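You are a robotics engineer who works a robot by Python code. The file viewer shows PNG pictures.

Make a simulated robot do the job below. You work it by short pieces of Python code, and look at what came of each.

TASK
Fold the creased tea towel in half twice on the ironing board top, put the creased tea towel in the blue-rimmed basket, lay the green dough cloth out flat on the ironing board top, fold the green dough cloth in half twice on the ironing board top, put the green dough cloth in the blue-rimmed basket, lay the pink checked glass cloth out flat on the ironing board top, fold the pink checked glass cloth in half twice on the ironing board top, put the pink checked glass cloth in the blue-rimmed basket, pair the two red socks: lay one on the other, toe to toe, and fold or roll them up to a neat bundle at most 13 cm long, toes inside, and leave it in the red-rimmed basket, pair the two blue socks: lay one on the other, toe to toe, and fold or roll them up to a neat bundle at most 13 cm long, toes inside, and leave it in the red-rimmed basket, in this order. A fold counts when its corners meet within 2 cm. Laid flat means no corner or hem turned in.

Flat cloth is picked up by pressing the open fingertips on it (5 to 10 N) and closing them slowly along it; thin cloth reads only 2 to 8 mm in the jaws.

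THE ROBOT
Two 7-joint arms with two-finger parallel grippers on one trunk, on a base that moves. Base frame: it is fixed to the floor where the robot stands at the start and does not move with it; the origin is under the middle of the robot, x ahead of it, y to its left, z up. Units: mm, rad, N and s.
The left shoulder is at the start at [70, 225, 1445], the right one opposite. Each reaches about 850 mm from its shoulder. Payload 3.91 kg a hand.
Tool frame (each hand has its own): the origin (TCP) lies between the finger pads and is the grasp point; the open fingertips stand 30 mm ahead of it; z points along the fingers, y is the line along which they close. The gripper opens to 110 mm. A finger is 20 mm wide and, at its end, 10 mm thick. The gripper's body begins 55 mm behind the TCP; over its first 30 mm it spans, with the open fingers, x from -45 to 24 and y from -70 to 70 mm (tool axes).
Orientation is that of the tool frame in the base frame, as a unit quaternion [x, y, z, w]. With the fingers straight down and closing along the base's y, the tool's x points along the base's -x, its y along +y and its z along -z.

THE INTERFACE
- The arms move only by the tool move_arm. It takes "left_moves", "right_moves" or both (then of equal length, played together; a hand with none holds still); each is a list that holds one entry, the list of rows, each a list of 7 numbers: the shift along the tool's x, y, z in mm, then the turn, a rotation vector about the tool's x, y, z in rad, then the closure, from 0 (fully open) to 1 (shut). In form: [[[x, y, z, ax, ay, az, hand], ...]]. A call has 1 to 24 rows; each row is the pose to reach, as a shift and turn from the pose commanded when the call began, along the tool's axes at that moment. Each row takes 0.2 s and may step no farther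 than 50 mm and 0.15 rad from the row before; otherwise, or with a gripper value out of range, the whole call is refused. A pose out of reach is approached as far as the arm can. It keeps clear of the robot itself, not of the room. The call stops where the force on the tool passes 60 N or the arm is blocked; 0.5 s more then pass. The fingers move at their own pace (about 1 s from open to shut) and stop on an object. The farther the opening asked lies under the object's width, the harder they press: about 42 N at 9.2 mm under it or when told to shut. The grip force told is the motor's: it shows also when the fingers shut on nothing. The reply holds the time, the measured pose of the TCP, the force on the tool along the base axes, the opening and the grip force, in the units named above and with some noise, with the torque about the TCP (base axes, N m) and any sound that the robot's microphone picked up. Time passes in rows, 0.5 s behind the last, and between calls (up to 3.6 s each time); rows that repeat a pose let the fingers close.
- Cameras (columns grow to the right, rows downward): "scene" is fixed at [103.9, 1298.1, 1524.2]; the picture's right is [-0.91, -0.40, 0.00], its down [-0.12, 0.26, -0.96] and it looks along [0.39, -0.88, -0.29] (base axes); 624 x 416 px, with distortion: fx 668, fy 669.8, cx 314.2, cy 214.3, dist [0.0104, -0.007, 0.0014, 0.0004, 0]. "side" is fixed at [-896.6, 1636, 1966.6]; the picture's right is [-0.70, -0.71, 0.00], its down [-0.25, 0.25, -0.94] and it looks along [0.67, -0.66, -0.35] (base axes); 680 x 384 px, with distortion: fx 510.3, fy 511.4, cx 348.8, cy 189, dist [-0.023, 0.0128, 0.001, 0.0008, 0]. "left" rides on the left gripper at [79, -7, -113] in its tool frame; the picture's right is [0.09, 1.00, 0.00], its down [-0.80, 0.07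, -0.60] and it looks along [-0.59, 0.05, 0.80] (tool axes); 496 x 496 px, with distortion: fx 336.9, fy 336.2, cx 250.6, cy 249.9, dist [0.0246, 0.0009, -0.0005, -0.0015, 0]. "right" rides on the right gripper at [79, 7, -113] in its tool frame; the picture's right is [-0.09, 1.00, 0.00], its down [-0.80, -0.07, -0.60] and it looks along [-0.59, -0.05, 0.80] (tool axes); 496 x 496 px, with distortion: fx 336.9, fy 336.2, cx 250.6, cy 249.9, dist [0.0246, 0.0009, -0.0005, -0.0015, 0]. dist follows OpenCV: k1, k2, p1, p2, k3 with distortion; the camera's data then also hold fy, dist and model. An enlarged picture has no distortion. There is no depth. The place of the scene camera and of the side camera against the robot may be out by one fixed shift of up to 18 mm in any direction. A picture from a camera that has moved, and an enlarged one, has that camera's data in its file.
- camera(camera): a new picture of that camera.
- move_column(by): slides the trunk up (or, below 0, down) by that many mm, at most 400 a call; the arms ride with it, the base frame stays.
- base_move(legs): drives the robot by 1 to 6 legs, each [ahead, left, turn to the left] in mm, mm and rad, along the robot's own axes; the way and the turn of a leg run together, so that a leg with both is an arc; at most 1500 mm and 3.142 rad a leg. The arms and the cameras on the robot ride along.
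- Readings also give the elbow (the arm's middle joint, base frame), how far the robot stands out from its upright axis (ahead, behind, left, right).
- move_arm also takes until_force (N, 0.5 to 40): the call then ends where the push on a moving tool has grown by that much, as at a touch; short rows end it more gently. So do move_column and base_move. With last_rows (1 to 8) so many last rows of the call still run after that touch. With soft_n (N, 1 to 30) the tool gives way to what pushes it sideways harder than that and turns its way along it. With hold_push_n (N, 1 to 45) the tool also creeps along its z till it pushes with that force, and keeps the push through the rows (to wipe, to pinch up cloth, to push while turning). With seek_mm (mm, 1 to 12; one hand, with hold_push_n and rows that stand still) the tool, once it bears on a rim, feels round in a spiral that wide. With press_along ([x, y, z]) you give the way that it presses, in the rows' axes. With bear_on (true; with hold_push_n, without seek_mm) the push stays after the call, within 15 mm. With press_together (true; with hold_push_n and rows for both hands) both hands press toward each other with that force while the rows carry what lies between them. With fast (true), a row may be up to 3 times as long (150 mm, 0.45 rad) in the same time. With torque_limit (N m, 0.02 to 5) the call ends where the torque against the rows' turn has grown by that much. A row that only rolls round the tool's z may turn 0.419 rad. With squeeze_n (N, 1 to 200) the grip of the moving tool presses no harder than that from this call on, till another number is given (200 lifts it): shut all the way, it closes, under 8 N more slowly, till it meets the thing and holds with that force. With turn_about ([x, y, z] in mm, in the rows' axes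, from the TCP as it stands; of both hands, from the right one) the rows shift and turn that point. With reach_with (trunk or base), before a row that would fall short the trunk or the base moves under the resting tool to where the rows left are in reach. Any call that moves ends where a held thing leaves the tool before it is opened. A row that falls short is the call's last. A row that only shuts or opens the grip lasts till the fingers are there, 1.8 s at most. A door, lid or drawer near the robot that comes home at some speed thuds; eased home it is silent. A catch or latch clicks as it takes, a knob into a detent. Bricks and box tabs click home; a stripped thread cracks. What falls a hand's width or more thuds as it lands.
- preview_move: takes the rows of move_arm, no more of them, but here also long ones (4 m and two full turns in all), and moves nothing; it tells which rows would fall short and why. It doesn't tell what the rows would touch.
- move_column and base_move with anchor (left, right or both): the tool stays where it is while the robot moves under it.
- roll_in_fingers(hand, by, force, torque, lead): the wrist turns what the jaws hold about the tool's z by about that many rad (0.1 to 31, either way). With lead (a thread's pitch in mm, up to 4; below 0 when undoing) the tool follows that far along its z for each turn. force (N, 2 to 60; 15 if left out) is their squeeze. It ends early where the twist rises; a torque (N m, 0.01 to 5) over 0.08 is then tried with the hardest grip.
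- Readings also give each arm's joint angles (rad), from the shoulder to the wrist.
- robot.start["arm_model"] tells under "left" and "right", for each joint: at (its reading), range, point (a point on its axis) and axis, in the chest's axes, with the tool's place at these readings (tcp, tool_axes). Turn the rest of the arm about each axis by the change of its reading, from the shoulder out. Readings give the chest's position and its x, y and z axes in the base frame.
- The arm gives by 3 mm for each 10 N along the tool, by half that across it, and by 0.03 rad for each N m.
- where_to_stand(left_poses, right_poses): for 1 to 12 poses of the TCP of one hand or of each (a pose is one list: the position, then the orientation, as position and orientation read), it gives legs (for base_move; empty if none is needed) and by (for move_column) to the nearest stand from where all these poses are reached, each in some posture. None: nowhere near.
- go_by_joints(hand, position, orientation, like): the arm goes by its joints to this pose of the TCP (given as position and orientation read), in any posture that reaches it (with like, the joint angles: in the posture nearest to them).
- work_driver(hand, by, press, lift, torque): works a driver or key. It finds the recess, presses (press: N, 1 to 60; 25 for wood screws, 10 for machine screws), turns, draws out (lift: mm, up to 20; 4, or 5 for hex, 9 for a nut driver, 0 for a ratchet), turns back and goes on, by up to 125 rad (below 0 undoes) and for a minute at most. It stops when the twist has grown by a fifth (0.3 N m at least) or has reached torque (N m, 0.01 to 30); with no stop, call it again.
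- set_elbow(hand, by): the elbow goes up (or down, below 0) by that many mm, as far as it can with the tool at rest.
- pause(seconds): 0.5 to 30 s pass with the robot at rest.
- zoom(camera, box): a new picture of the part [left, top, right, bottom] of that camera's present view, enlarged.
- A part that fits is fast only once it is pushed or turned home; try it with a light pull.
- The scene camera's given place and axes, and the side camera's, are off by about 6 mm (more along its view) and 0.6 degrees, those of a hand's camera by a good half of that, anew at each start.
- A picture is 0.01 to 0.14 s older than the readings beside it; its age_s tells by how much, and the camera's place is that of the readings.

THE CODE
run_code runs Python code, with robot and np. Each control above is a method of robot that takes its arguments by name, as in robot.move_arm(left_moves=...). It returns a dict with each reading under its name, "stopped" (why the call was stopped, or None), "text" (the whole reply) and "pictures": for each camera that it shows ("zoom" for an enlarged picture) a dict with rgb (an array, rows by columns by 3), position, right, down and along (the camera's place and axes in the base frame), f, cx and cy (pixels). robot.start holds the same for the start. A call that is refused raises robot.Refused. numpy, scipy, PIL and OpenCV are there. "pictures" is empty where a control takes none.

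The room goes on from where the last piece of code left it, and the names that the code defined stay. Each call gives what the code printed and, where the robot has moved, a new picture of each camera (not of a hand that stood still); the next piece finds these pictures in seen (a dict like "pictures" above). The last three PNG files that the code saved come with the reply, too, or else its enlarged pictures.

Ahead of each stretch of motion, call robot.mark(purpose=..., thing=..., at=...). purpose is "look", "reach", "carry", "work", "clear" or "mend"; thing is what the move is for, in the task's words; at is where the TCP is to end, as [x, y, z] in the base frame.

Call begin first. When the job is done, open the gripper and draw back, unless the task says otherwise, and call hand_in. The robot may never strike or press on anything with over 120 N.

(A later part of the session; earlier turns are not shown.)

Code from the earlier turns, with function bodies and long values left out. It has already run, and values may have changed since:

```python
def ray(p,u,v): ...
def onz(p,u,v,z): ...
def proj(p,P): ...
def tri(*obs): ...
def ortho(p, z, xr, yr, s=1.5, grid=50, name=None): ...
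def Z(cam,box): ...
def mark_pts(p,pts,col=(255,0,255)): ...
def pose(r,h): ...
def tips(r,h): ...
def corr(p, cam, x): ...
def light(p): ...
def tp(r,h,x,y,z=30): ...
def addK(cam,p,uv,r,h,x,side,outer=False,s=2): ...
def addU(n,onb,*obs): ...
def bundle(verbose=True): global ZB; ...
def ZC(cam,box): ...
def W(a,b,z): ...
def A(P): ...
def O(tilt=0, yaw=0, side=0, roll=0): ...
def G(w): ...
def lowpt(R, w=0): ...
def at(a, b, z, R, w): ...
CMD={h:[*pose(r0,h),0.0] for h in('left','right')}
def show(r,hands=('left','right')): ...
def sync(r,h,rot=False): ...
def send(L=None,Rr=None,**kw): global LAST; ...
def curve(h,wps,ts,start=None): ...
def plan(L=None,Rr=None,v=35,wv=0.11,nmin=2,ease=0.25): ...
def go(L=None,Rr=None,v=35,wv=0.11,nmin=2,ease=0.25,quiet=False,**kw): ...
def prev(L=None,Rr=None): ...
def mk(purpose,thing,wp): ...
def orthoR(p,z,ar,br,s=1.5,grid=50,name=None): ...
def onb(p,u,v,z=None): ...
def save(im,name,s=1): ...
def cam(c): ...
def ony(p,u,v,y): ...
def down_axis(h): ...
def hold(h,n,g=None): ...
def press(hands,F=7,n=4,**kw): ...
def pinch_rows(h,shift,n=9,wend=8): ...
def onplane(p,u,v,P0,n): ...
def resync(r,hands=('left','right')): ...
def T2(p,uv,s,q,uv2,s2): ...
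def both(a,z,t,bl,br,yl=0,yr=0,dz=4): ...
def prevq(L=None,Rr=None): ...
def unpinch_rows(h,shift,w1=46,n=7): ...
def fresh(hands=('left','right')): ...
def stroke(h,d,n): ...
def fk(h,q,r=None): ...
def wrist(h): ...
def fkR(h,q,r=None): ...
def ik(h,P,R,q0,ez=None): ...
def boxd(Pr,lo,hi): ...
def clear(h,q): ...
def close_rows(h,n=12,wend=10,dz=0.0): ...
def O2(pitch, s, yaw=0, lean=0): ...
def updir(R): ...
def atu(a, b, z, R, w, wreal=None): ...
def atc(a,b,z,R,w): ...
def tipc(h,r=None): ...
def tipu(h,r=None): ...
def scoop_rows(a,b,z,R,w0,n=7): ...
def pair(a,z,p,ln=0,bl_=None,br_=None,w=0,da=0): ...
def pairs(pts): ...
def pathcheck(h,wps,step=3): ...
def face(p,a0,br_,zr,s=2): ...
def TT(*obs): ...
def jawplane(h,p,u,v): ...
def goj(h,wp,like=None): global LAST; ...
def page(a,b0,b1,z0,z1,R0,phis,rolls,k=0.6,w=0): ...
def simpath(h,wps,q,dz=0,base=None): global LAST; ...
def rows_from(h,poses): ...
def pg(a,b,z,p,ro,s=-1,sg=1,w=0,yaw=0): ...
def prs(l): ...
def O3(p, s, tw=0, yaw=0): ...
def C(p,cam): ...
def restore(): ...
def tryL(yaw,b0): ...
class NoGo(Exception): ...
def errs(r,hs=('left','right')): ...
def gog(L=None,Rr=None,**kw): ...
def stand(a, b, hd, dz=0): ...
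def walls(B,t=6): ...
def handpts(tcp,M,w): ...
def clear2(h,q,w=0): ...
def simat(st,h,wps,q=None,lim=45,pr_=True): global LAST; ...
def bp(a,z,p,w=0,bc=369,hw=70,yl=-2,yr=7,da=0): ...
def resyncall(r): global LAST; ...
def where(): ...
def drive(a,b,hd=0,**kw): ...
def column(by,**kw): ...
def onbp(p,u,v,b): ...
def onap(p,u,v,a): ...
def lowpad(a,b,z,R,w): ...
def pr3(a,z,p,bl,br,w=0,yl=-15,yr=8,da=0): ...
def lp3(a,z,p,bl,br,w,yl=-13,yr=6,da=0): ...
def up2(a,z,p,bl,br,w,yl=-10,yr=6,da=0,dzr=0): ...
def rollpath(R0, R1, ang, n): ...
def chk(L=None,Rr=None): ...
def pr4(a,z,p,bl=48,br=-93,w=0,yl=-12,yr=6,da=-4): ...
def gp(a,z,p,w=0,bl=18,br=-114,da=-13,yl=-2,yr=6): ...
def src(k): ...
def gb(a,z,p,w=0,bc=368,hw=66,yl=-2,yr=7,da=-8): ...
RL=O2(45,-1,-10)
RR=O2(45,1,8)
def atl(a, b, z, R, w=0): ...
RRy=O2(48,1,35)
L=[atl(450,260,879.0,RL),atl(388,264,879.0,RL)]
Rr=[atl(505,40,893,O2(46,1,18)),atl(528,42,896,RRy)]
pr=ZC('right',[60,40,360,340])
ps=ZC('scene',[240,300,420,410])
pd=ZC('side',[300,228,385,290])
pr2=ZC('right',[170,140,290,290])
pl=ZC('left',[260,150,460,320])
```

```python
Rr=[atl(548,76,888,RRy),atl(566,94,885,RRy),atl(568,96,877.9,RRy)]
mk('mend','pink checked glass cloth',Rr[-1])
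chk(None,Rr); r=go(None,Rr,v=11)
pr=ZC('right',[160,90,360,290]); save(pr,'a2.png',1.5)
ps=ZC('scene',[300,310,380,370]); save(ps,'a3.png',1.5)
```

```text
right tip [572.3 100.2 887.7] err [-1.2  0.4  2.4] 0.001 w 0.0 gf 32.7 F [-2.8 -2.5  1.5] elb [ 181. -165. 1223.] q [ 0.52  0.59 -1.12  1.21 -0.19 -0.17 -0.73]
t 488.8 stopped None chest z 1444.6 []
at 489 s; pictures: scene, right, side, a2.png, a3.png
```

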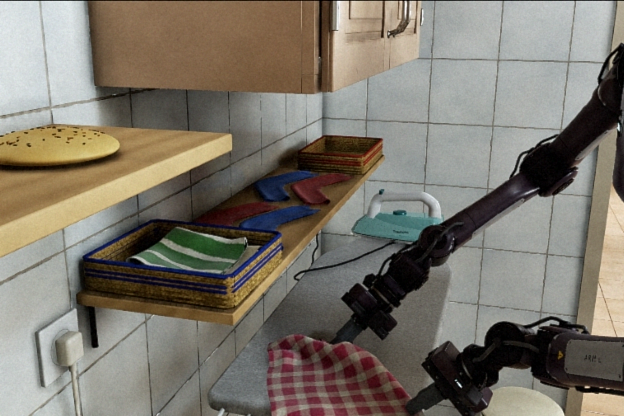

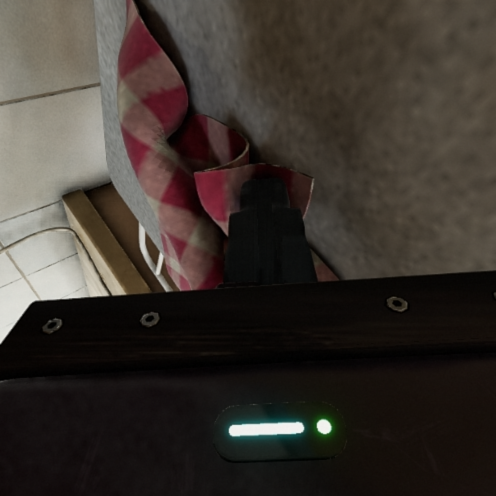

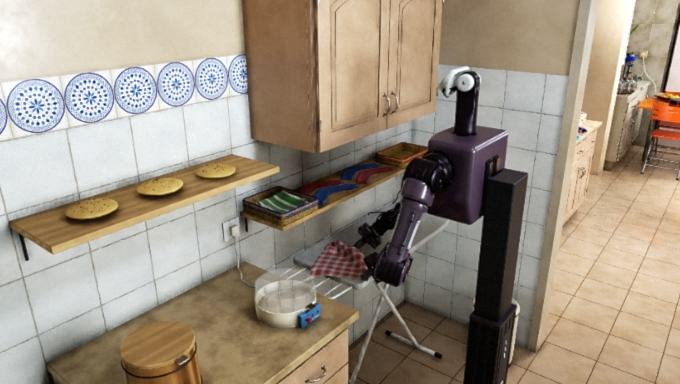

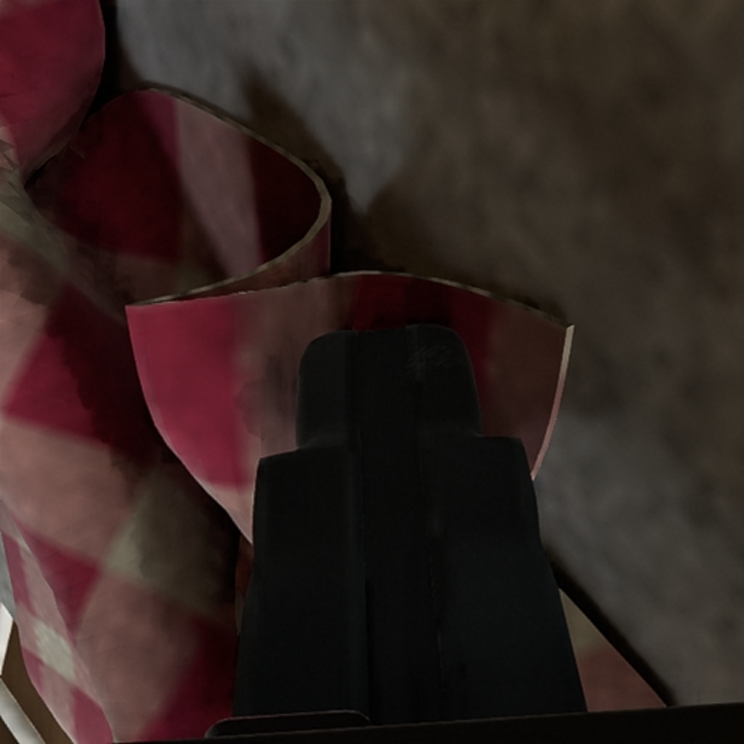

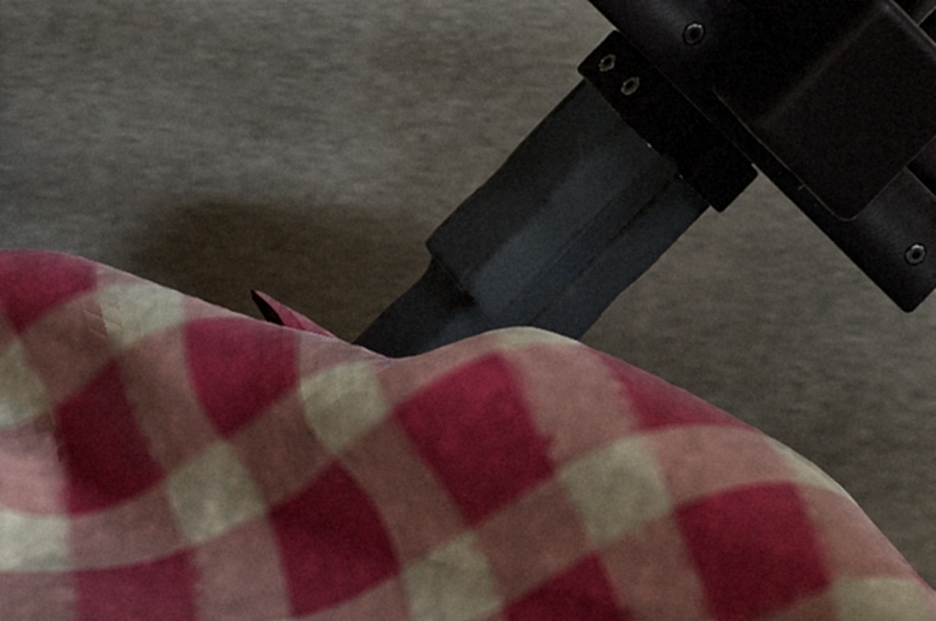

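```python
Rr=[atl(520,62,877.6,O2(47,1,28)),atl(455,32,877.6,O2(46,1,18)),atl(400,15,877.6,RR)]
mk('work','pink checked glass cloth',Rr[-1])
chk(None,Rr)
l_,r_=plan(None,Rr,14,0.11,2,0.25); print(len(r_))
pa=[float(x) for x in CMD['right'][1].inv().apply([0,0,-1])]
r=send(None,r_,hold_push_n=6,press_along=pa); show(r,['left','right'])
pr=ZC('right',[100,40,400,340]); save(pr,'a2.png',1.5)
pd=ZC('side',[310,222,410,292]); save(pd,'a1.png',1.5)
```

```text
16
left tip [395.3 262.7 887.5] err [ 0.1 -0.   1.2] 0.008 w 0.0 gf 31.2 F [1.  0.2 5.6] elb [  70.  566. 1175.] q [ 0.07  0.51 -1.23  1.65  0.63 -0.7  -0.97]
right tip [409.5  17.3 887.4] err [0. 0. 0.] 0.019 w 0.0 gf 32.8 F [2.9 1.  6. ] elb [  63. -233. 1239.] q [ 0.04  0.87 -1.12  1.74  0.42 -0.56 -0.67]
t 492.4 stopped None chest z 1444.6 []
at 493 s; pictures: scene, right, side, a2.png, a1.png
```

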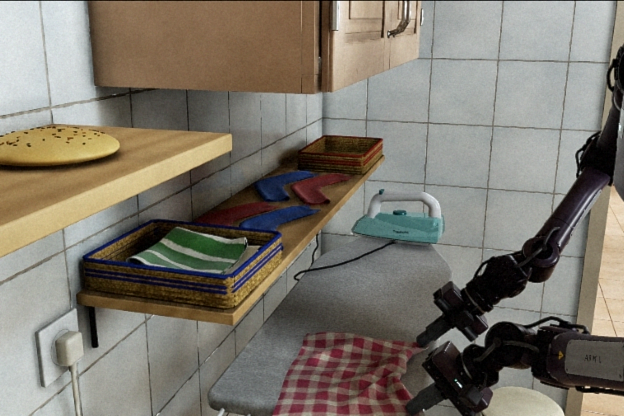

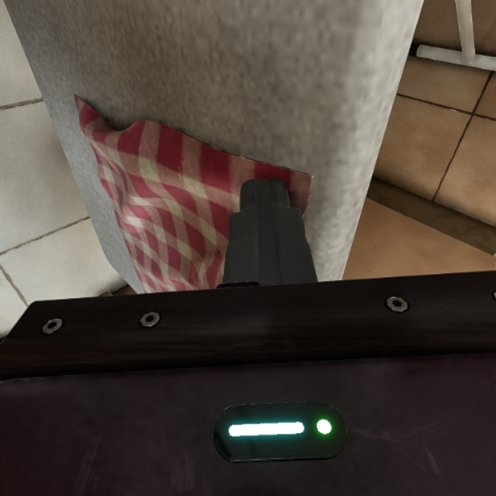

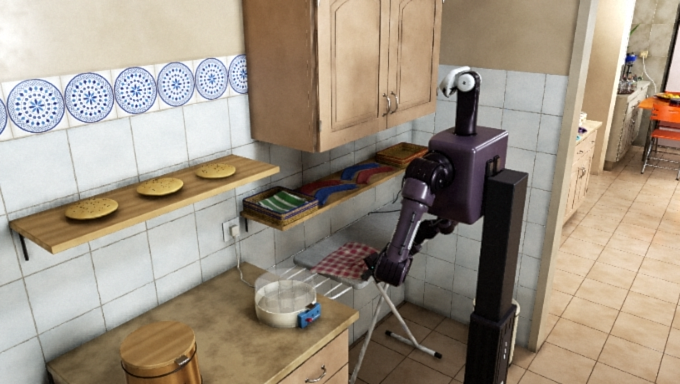

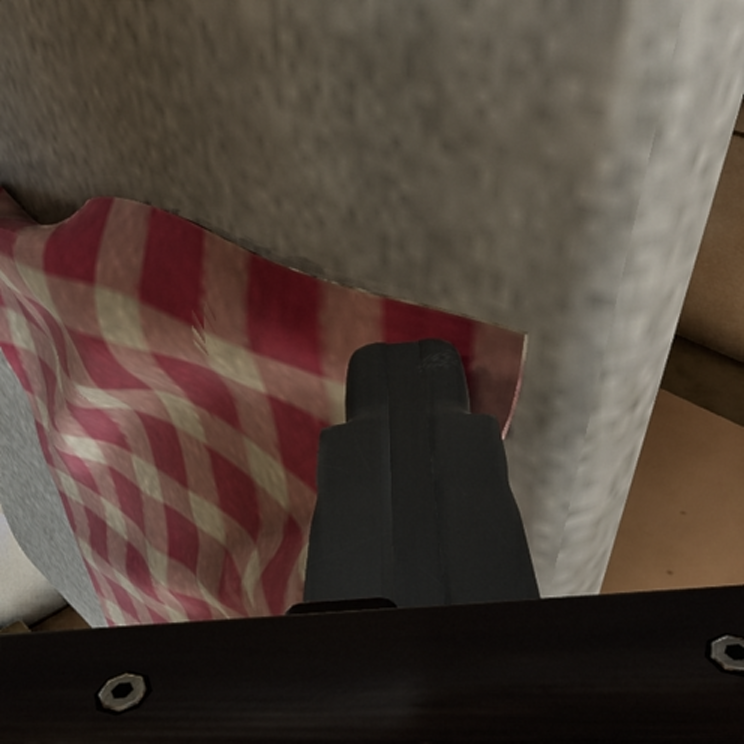

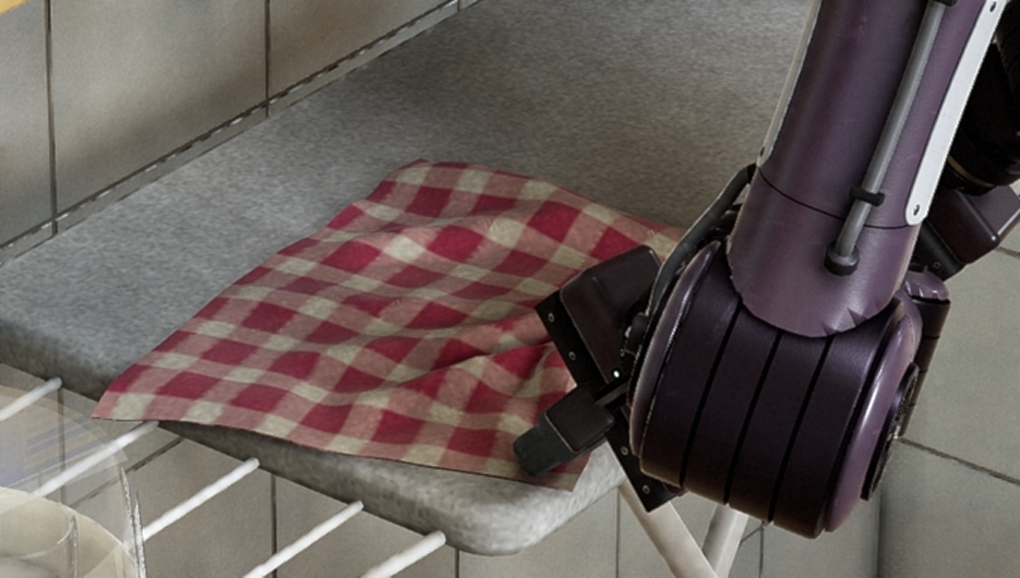

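```python
ps=ZC('scene',[265,320,430,416]); save(ps,'a1.png',1.7)
save(orthoR(pd,882,(340,720),(-60,420),2),'a2.png')
pl=cam('left')
print('NR',onb(pr,526/1.5,335/1.5,881),onb(pr,503/1.5,438/1.5,881),'NL',onb(pd,573/1.5,490/1.5,881),'FL',onb(pd,92/1.5,417/1.5,875),'FR',onb(pd,418/1.5,160/1.5,881),onb(seen['right'] if False else cam('right'),76,94,881))
print(tipc('left'),tipc('right'))
```

```text
NR [388.9  -1.7 881. ] [390.6  20.7 881. ] NL [364.5 271.5 881. ] FL [605.  353.5 875. ] FR [640.3  32.1 881. ] [637.7  25.5 881. ]
[395.3 262.7 887.5] [409.5  17.3 887.4]
at 493 s; pictures: a1.png, a2.png
```

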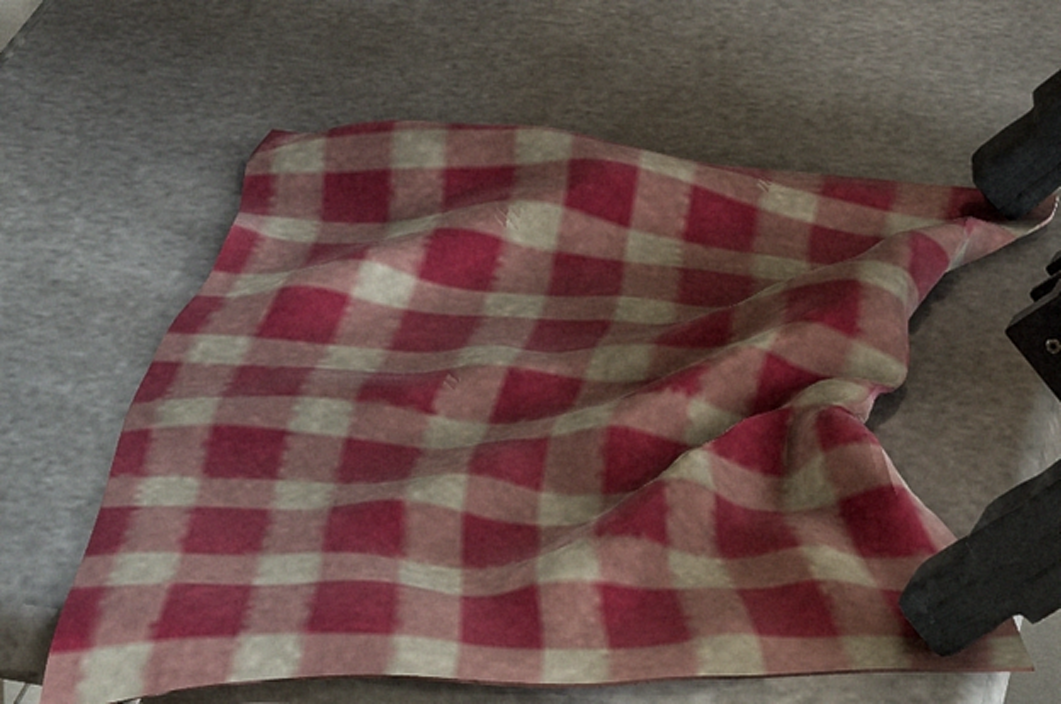

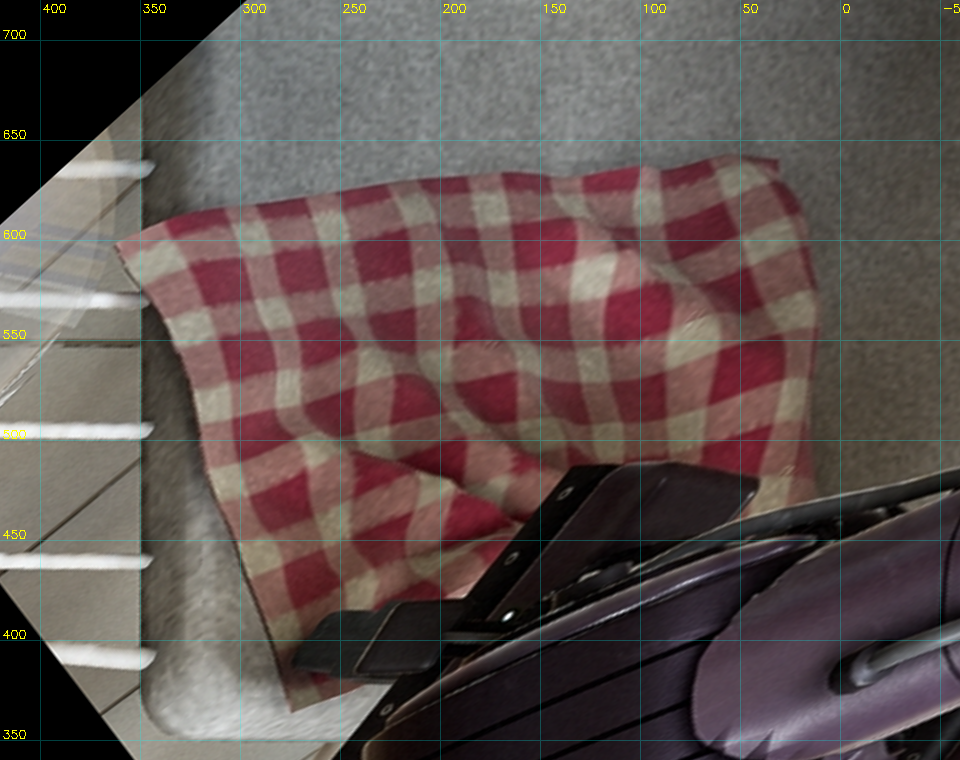

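```python
L=[atl(392,258,878.9,RL),atl(396,246,878.9,RL)]
Rr=[atl(399,-22,877.6,RR),atl(395,-60,877.6,RR)]
chk(L,Rr); r=go(L,Rr,v=11)
ps=ZC('scene',[265,310,440,416]); save(ps,'a1.png',1.7)
pd=ZC('side',[310,222,410,292]); save(pd,'a3.png',1.5)
save(orthoR(ps,882,(340,720),(-120,360),2),'a2.png')
```

```text
left tip [401.8 245.4 887.4] err [-1.3  0.8  1.3] 0.007 w 0.0 gf 32.0 F [ 1.1 -0.6  7. ] elb [  77.  550. 1168.] q [ 0.09  0.45 -1.23  1.61  0.64 -0.72 -0.99]
right tip [400.9 -53.4 887.3] err [-1.4  5.2  2.2] 0.023 w 0.0 gf 32.3 F [-1.7  7.8 10.2] elb [  54. -264. 1278.] q [-0.01  1.04 -1.07  1.74  0.36 -0.41 -0.54]
t 494.7 stopped None chest z 1444.6 []
at 495 s; pictures: scene, right, left, side, a1.png, a3.png, a2.png
```

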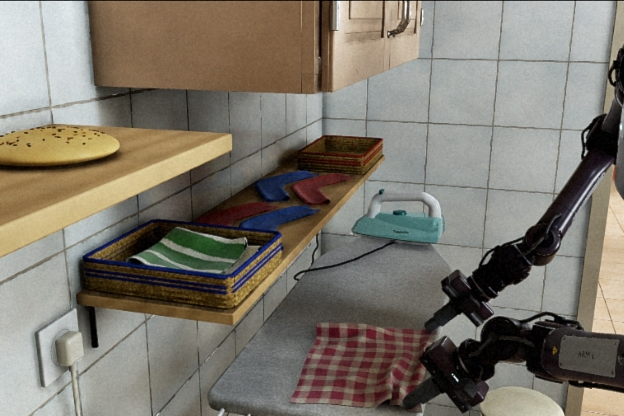

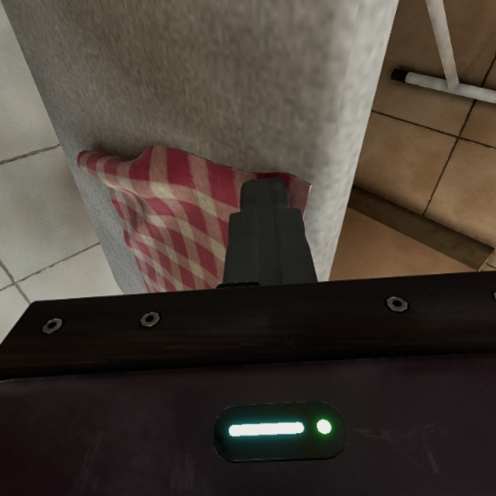

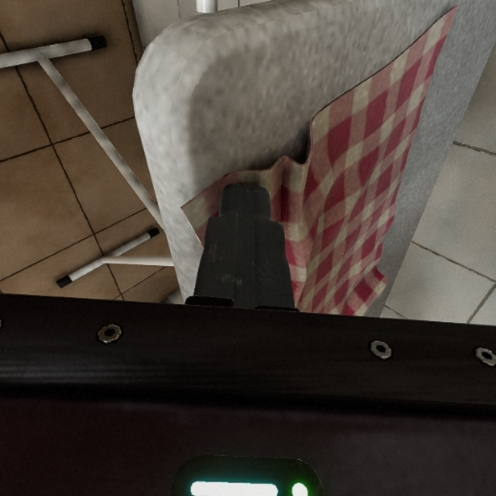

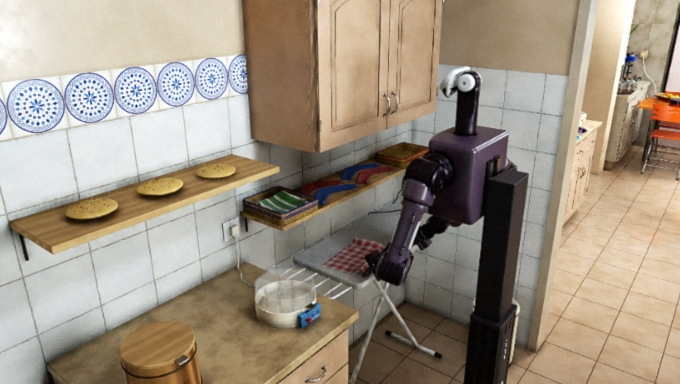

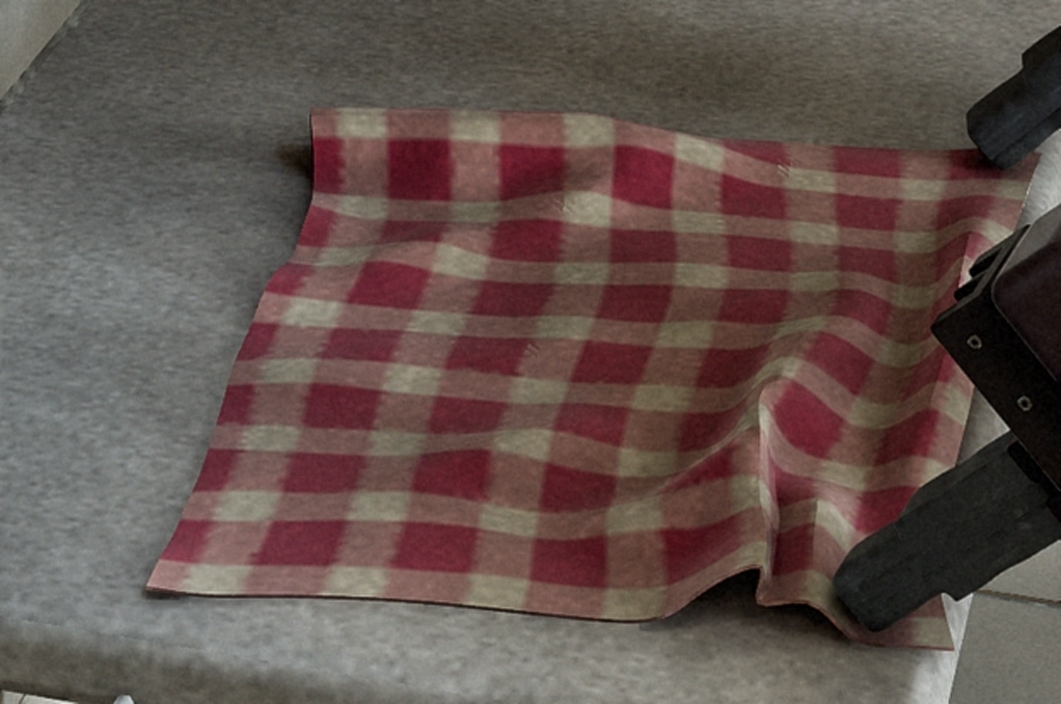

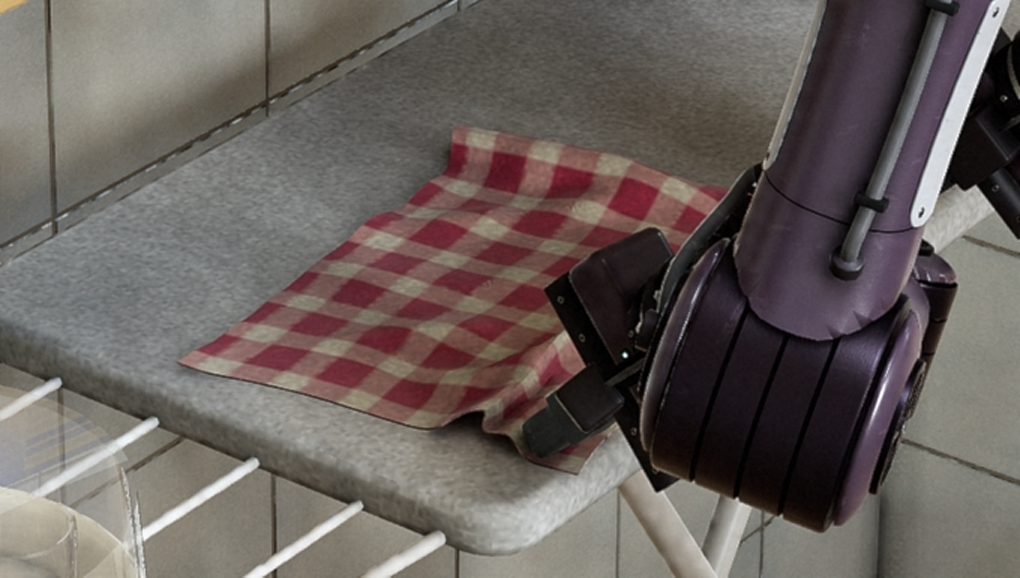

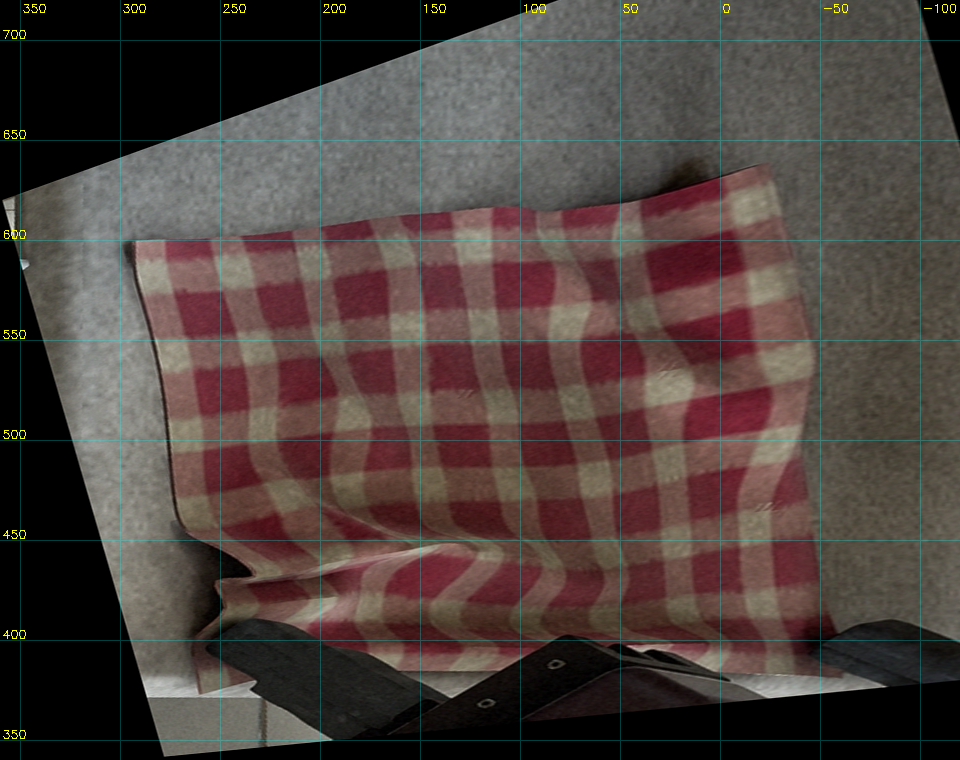

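```python
pr=ZC('right',[60,120,200,260]); save(pr,'a1.png',2)
ps2=ZC('scene',[305,312,375,355]); save(ps2,'a2.png',1.6)
print('FL',onb(ps,146/1.7,590/1.7,883),TT((ps,146/1.7,590/1.7),(pd,178/1.5,362/1.5)))
print('FR top',TT((ps,311/1.7,112/1.7),(pd,453/1.5,127/1.5)))
```

```text
FL [598.2 295.9 883. ] (array([599.2, 292.6, 881.1]), [0.3, 0.3])
FR top (array([627. ,  16.8, 900.1]), [0.2, 0.2])
at 495 s; pictures: a1.png, a2.png
```

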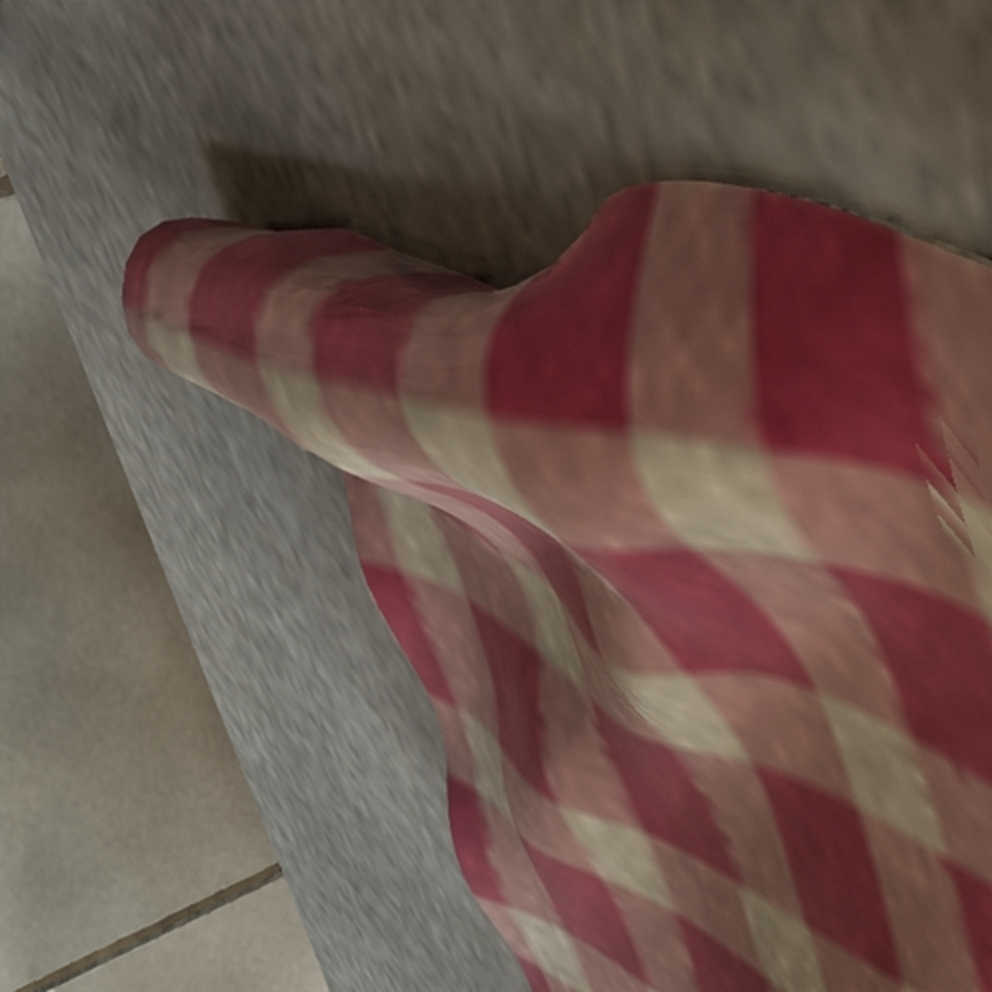

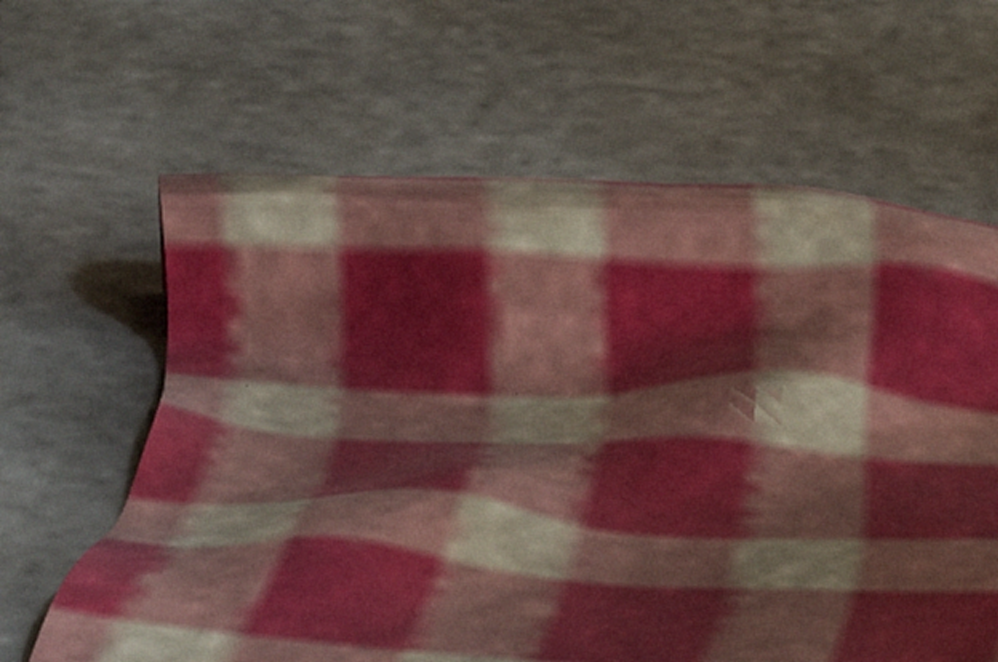

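```python
L=[atl(386,249,879.0,RL),atl(375,252,879.0,RL)]
Rr=[atl(385,-53,878.2,RR),atl(372.5,-49,878.2,RR)]
chk(L,Rr); r=go(L,Rr,v=7)
pl=ZC('left',[130,130,330,330]); save(pl,'a1.png',1.5)
pr=ZC('right',[180,120,380,320]); save(pr,'a2.png',1.5)
ps=ZC('scene',[385,305,465,416]); save(ps,'a3.png',1.5)
```

```text
left tip [382.4 249.1 887.4] err [ 0.4 -1.5  1.2] 0.008 w 0.0 gf 30.9 F [ 2.2 -2.   5.1] elb [  67.  557. 1171.] q [ 0.06  0.48 -1.26  1.65  0.69 -0.7  -1.01]
right tip [381.8 -49.4 887.3] err [ 1.8 -1.4  1.5] 0.024 w 0.0 gf 33.0 F [ 4.1 -0.7 10.4] elb [  46. -264. 1279.] q [-0.05  1.04 -1.09  1.78  0.44 -0.43 -0.59]
t 496.1 stopped None chest z 1444.6 []
at 496 s; pictures: scene, right, left, side, a1.png, a2.png, a3.png
```

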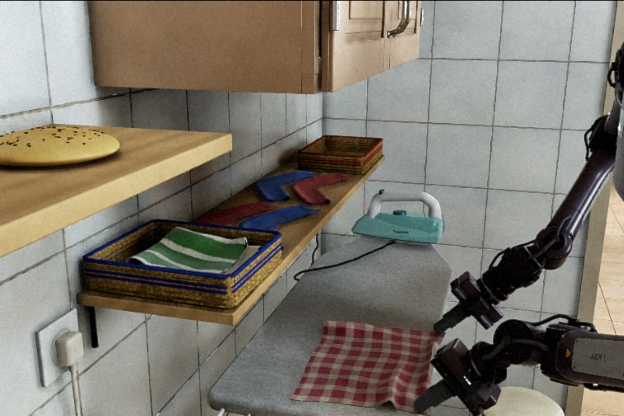

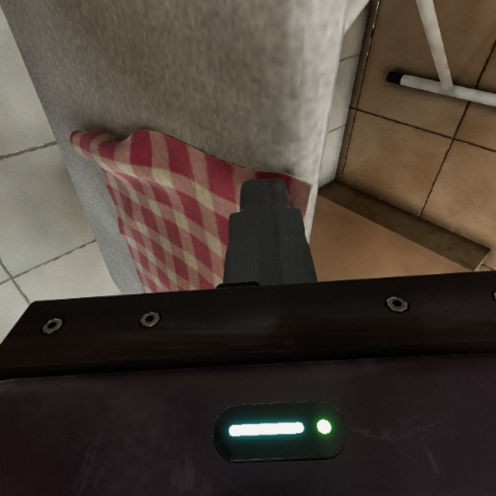

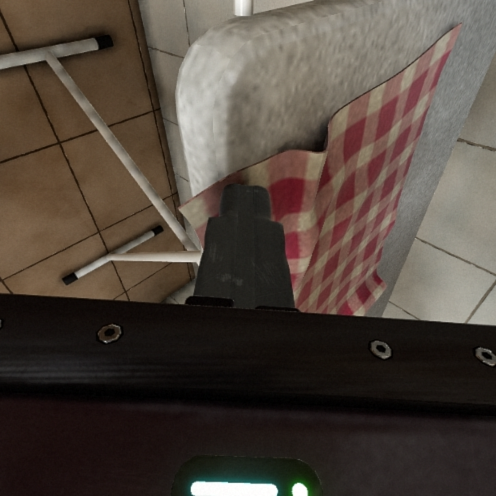

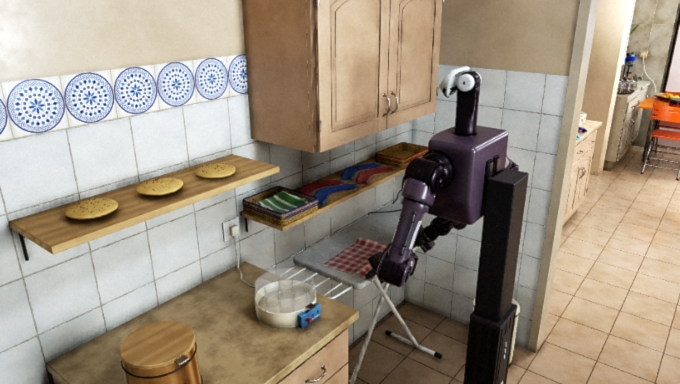

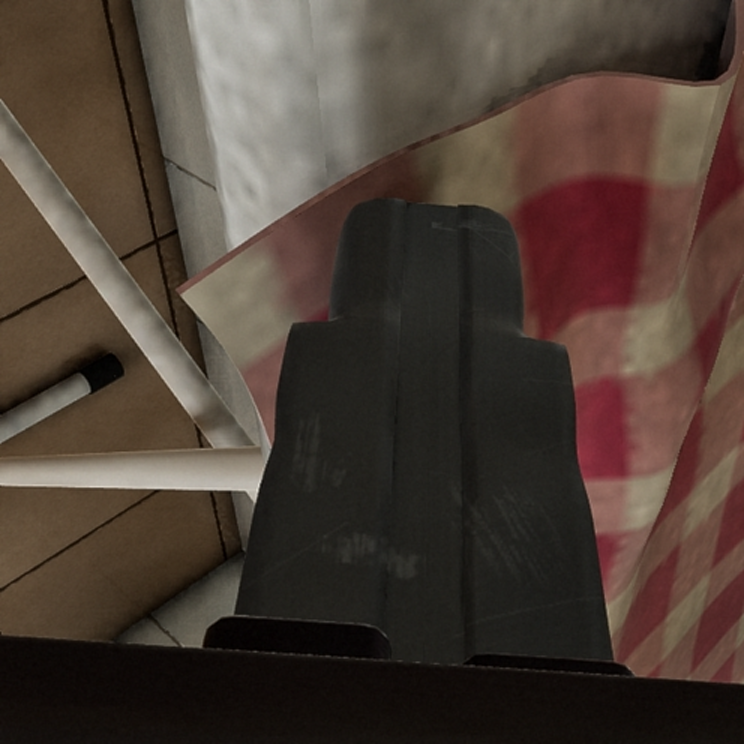

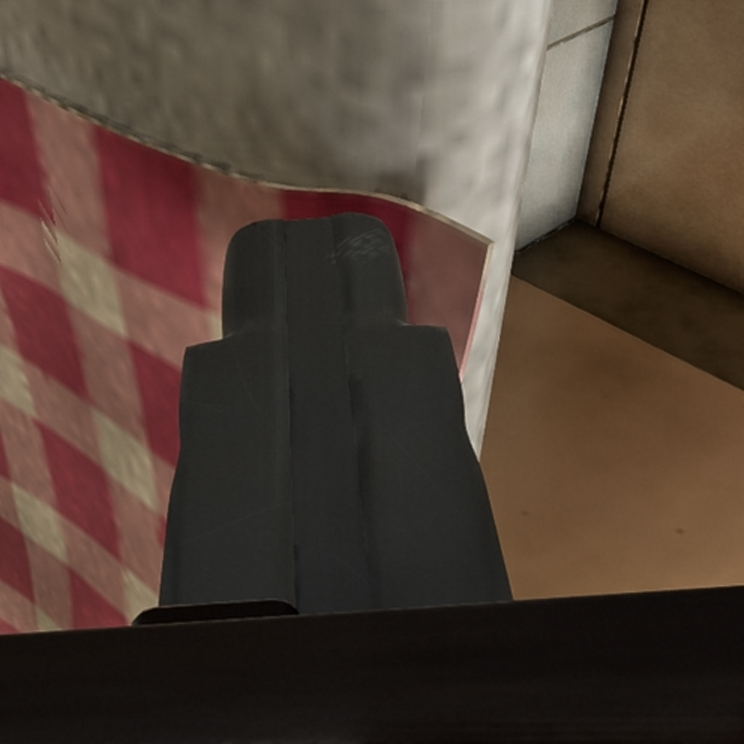

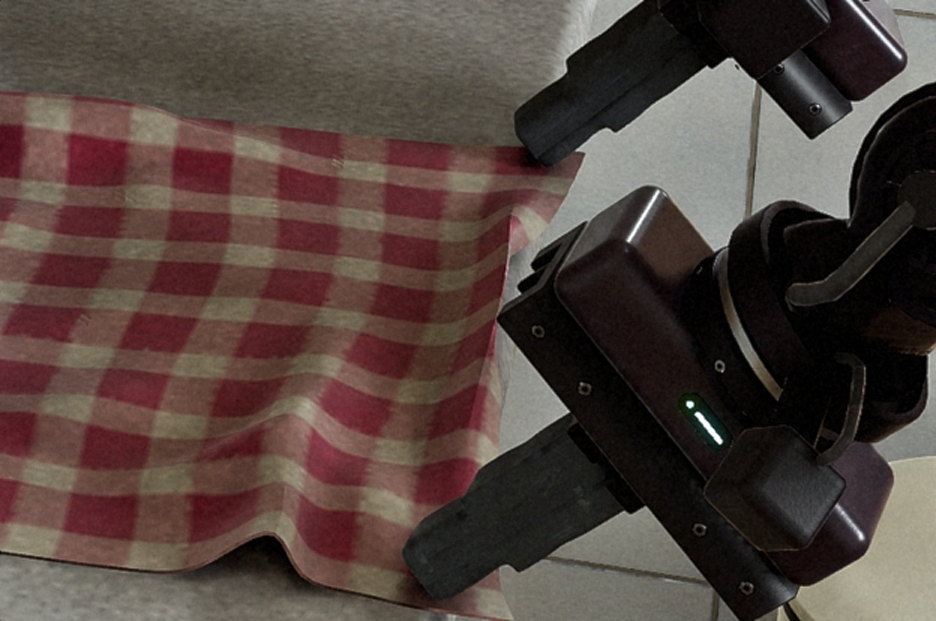

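```python
print('NL',onb(pl,176/1.5,291/1.5,879),onb(pl,250/1.5,390/1.5,880),'NR',onb(pr,494/1.5,241/1.5,880),onb(pr,464/1.5,375/1.5,880))
fresh()
RL2=O2(84,-1,-10); RR2=O2(84,1,6)
L=[atl(373,251,889,RL),atc(350,256,902,O2(58,-1,-10),16),lowpad(336,262,872,O2(76,-1,-10),40),lowpad(345,258,858,RL2,46),lowpad(365.5,251,858,RL2,46)]
Rr=[atl(372,-50,889,RR),atc(355,-55,902,O2(58,1,8),16),lowpad(343,-60,872,O2(76,1,7),40),lowpad(351,-58,860,RR2,46),lowpad(366.5,-53,862,RR2,46)]
mk('reach','pink checked glass cloth',L[-1])
r=gog(L,Rr,v=16,wv=0.11)
pl=ZC('left',[150,120,350,320]); save(pl,'a1.png',1.5)
pr=ZC('right',[160,110,360,310]); save(pr,'a2.png',1.5)
ps=ZC('scene',[385,305,465,416]); save(ps,'a3.png',1.5)
```

```text
NL [354.  258.8 879. ] [360.5 240.7 880. ] NR [360.7 -63.7 880. ] [362.3 -43.6 880. ]
left tip [367.7 251.9 879.9] err [-0.2  1.2 -1. ] 0.007 w 46.0 gf 0.0 F [-1.3  3.1  1.2] elb [  36.  464. 1146.] q [-0.04  0.16 -1.33  0.91  1.21  0.23 -0.81]
right tip [364.  -52.8 878.9] err [-4.9 -0.2 -6. ] 0.005 w 45.8 gf 0.1 F [-2.3 -0.8 -0.8] elb [   9. -159. 1184.] q [-0.17  0.56 -1.1   1.06  1.16  0.35 -0.56]
t 498.9 stopped None chest z 1444.6 []
at 499 s; pictures: scene, right, left, side, a1.png, a2.png, a3.png
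```

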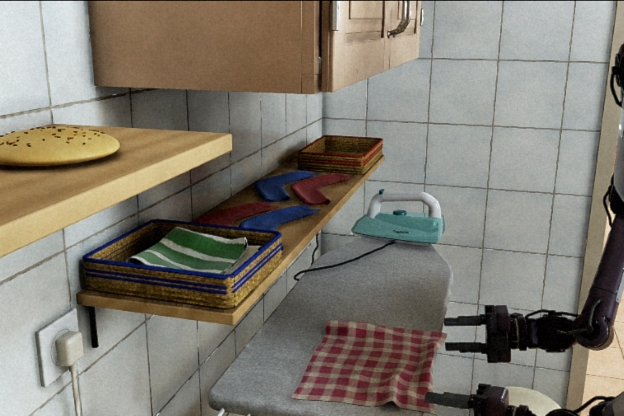

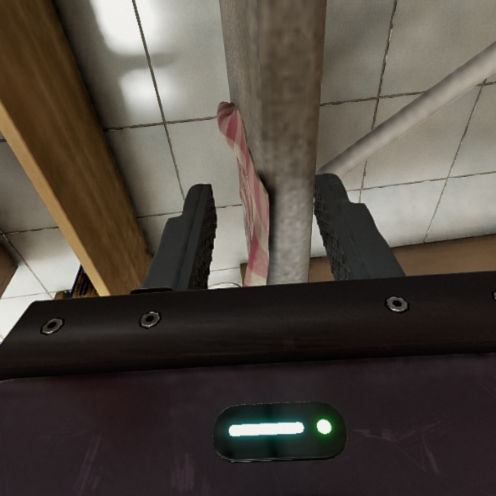

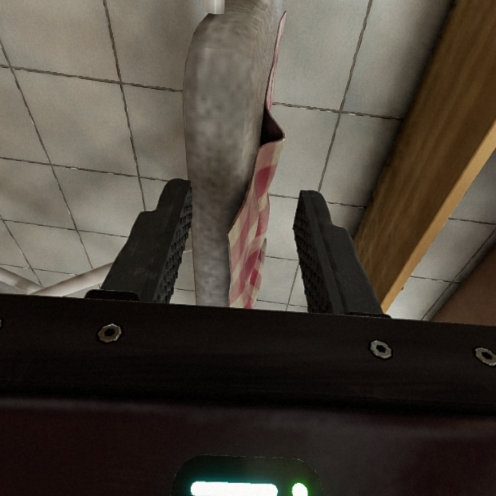

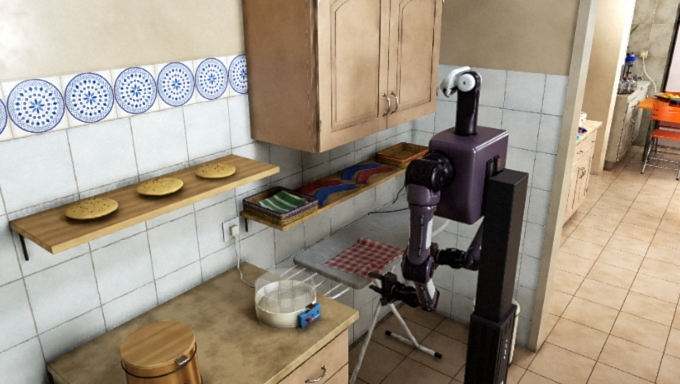

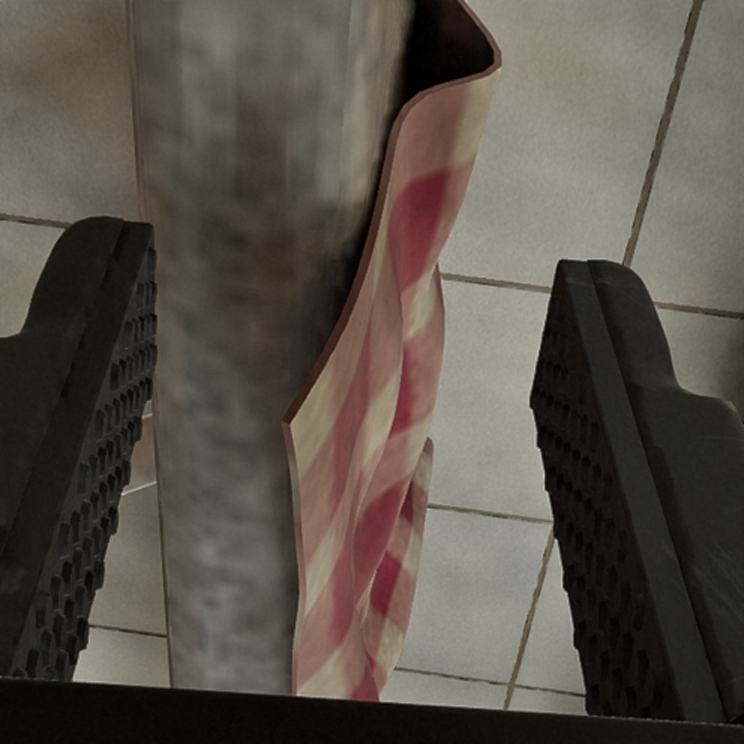

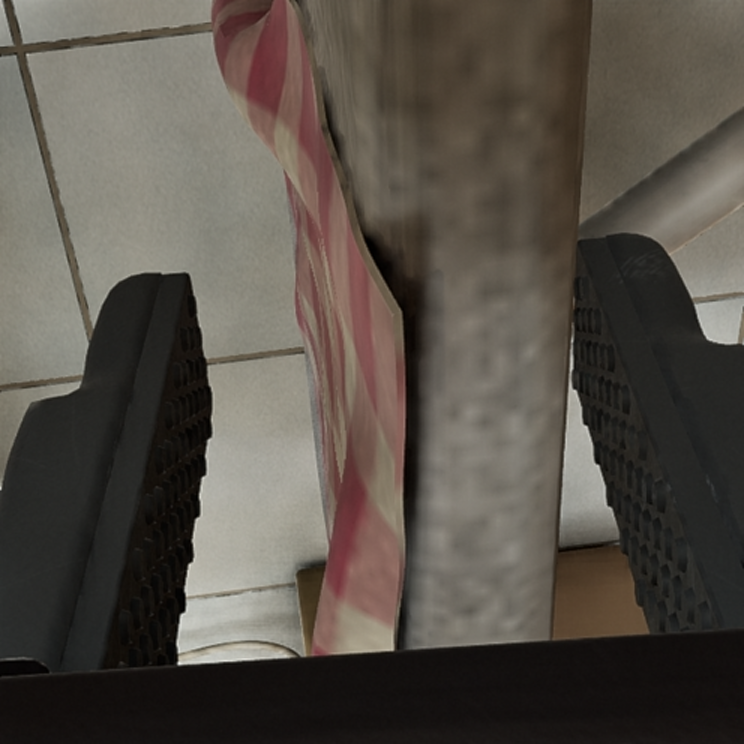

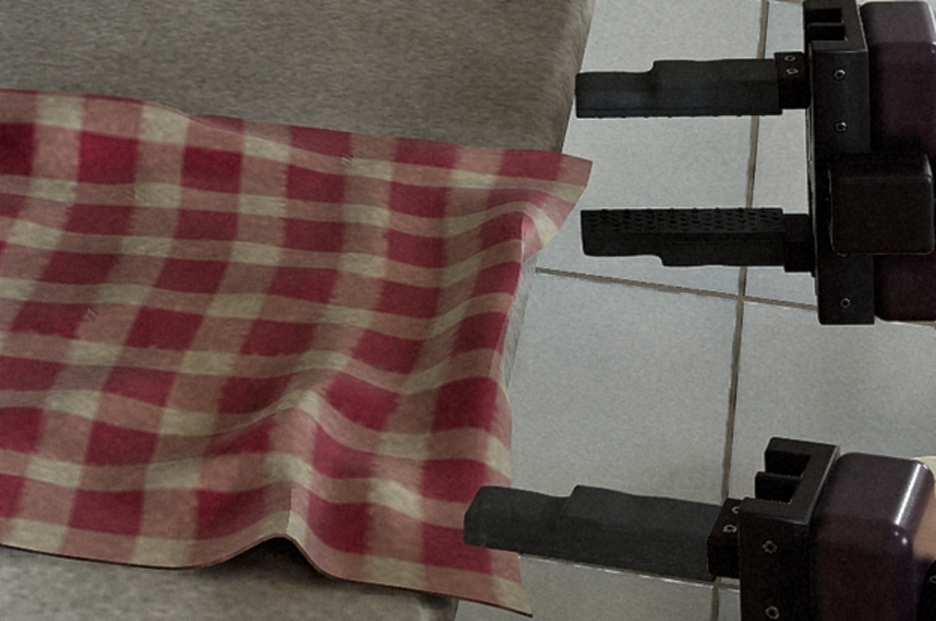

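```python
fresh()
print('R',TT((ps,592/1.5,161/1.5),(pr,402/1.5,312/1.5)),'L',TT((ps,531/1.5,615/1.5),(pl,287/1.5,422/1.5)))
L=[lowpad(366,250,z,RL2,w) for z,w in((864,42),(872,34),(879,24),(881.5,12),(881.5,0),(881.5,0),(881.5,0))]
Rr=[lowpad(a,-53,z,RR2,w) for a,z,w in((366.5,863,42),(368,872,34),(368.5,879,24),(369,881.5,12),(369,881.5,0),(369,881.5,0),(369,881.5,0))]
chk(L,Rr)
```

```text
R (array([358.8, -59.1, 877.8]), [0.4, 0.4]) L (array([349.9, 250.7, 875.7]), [0.4, 0.4])
at 499 s; pictures: scene, side
```

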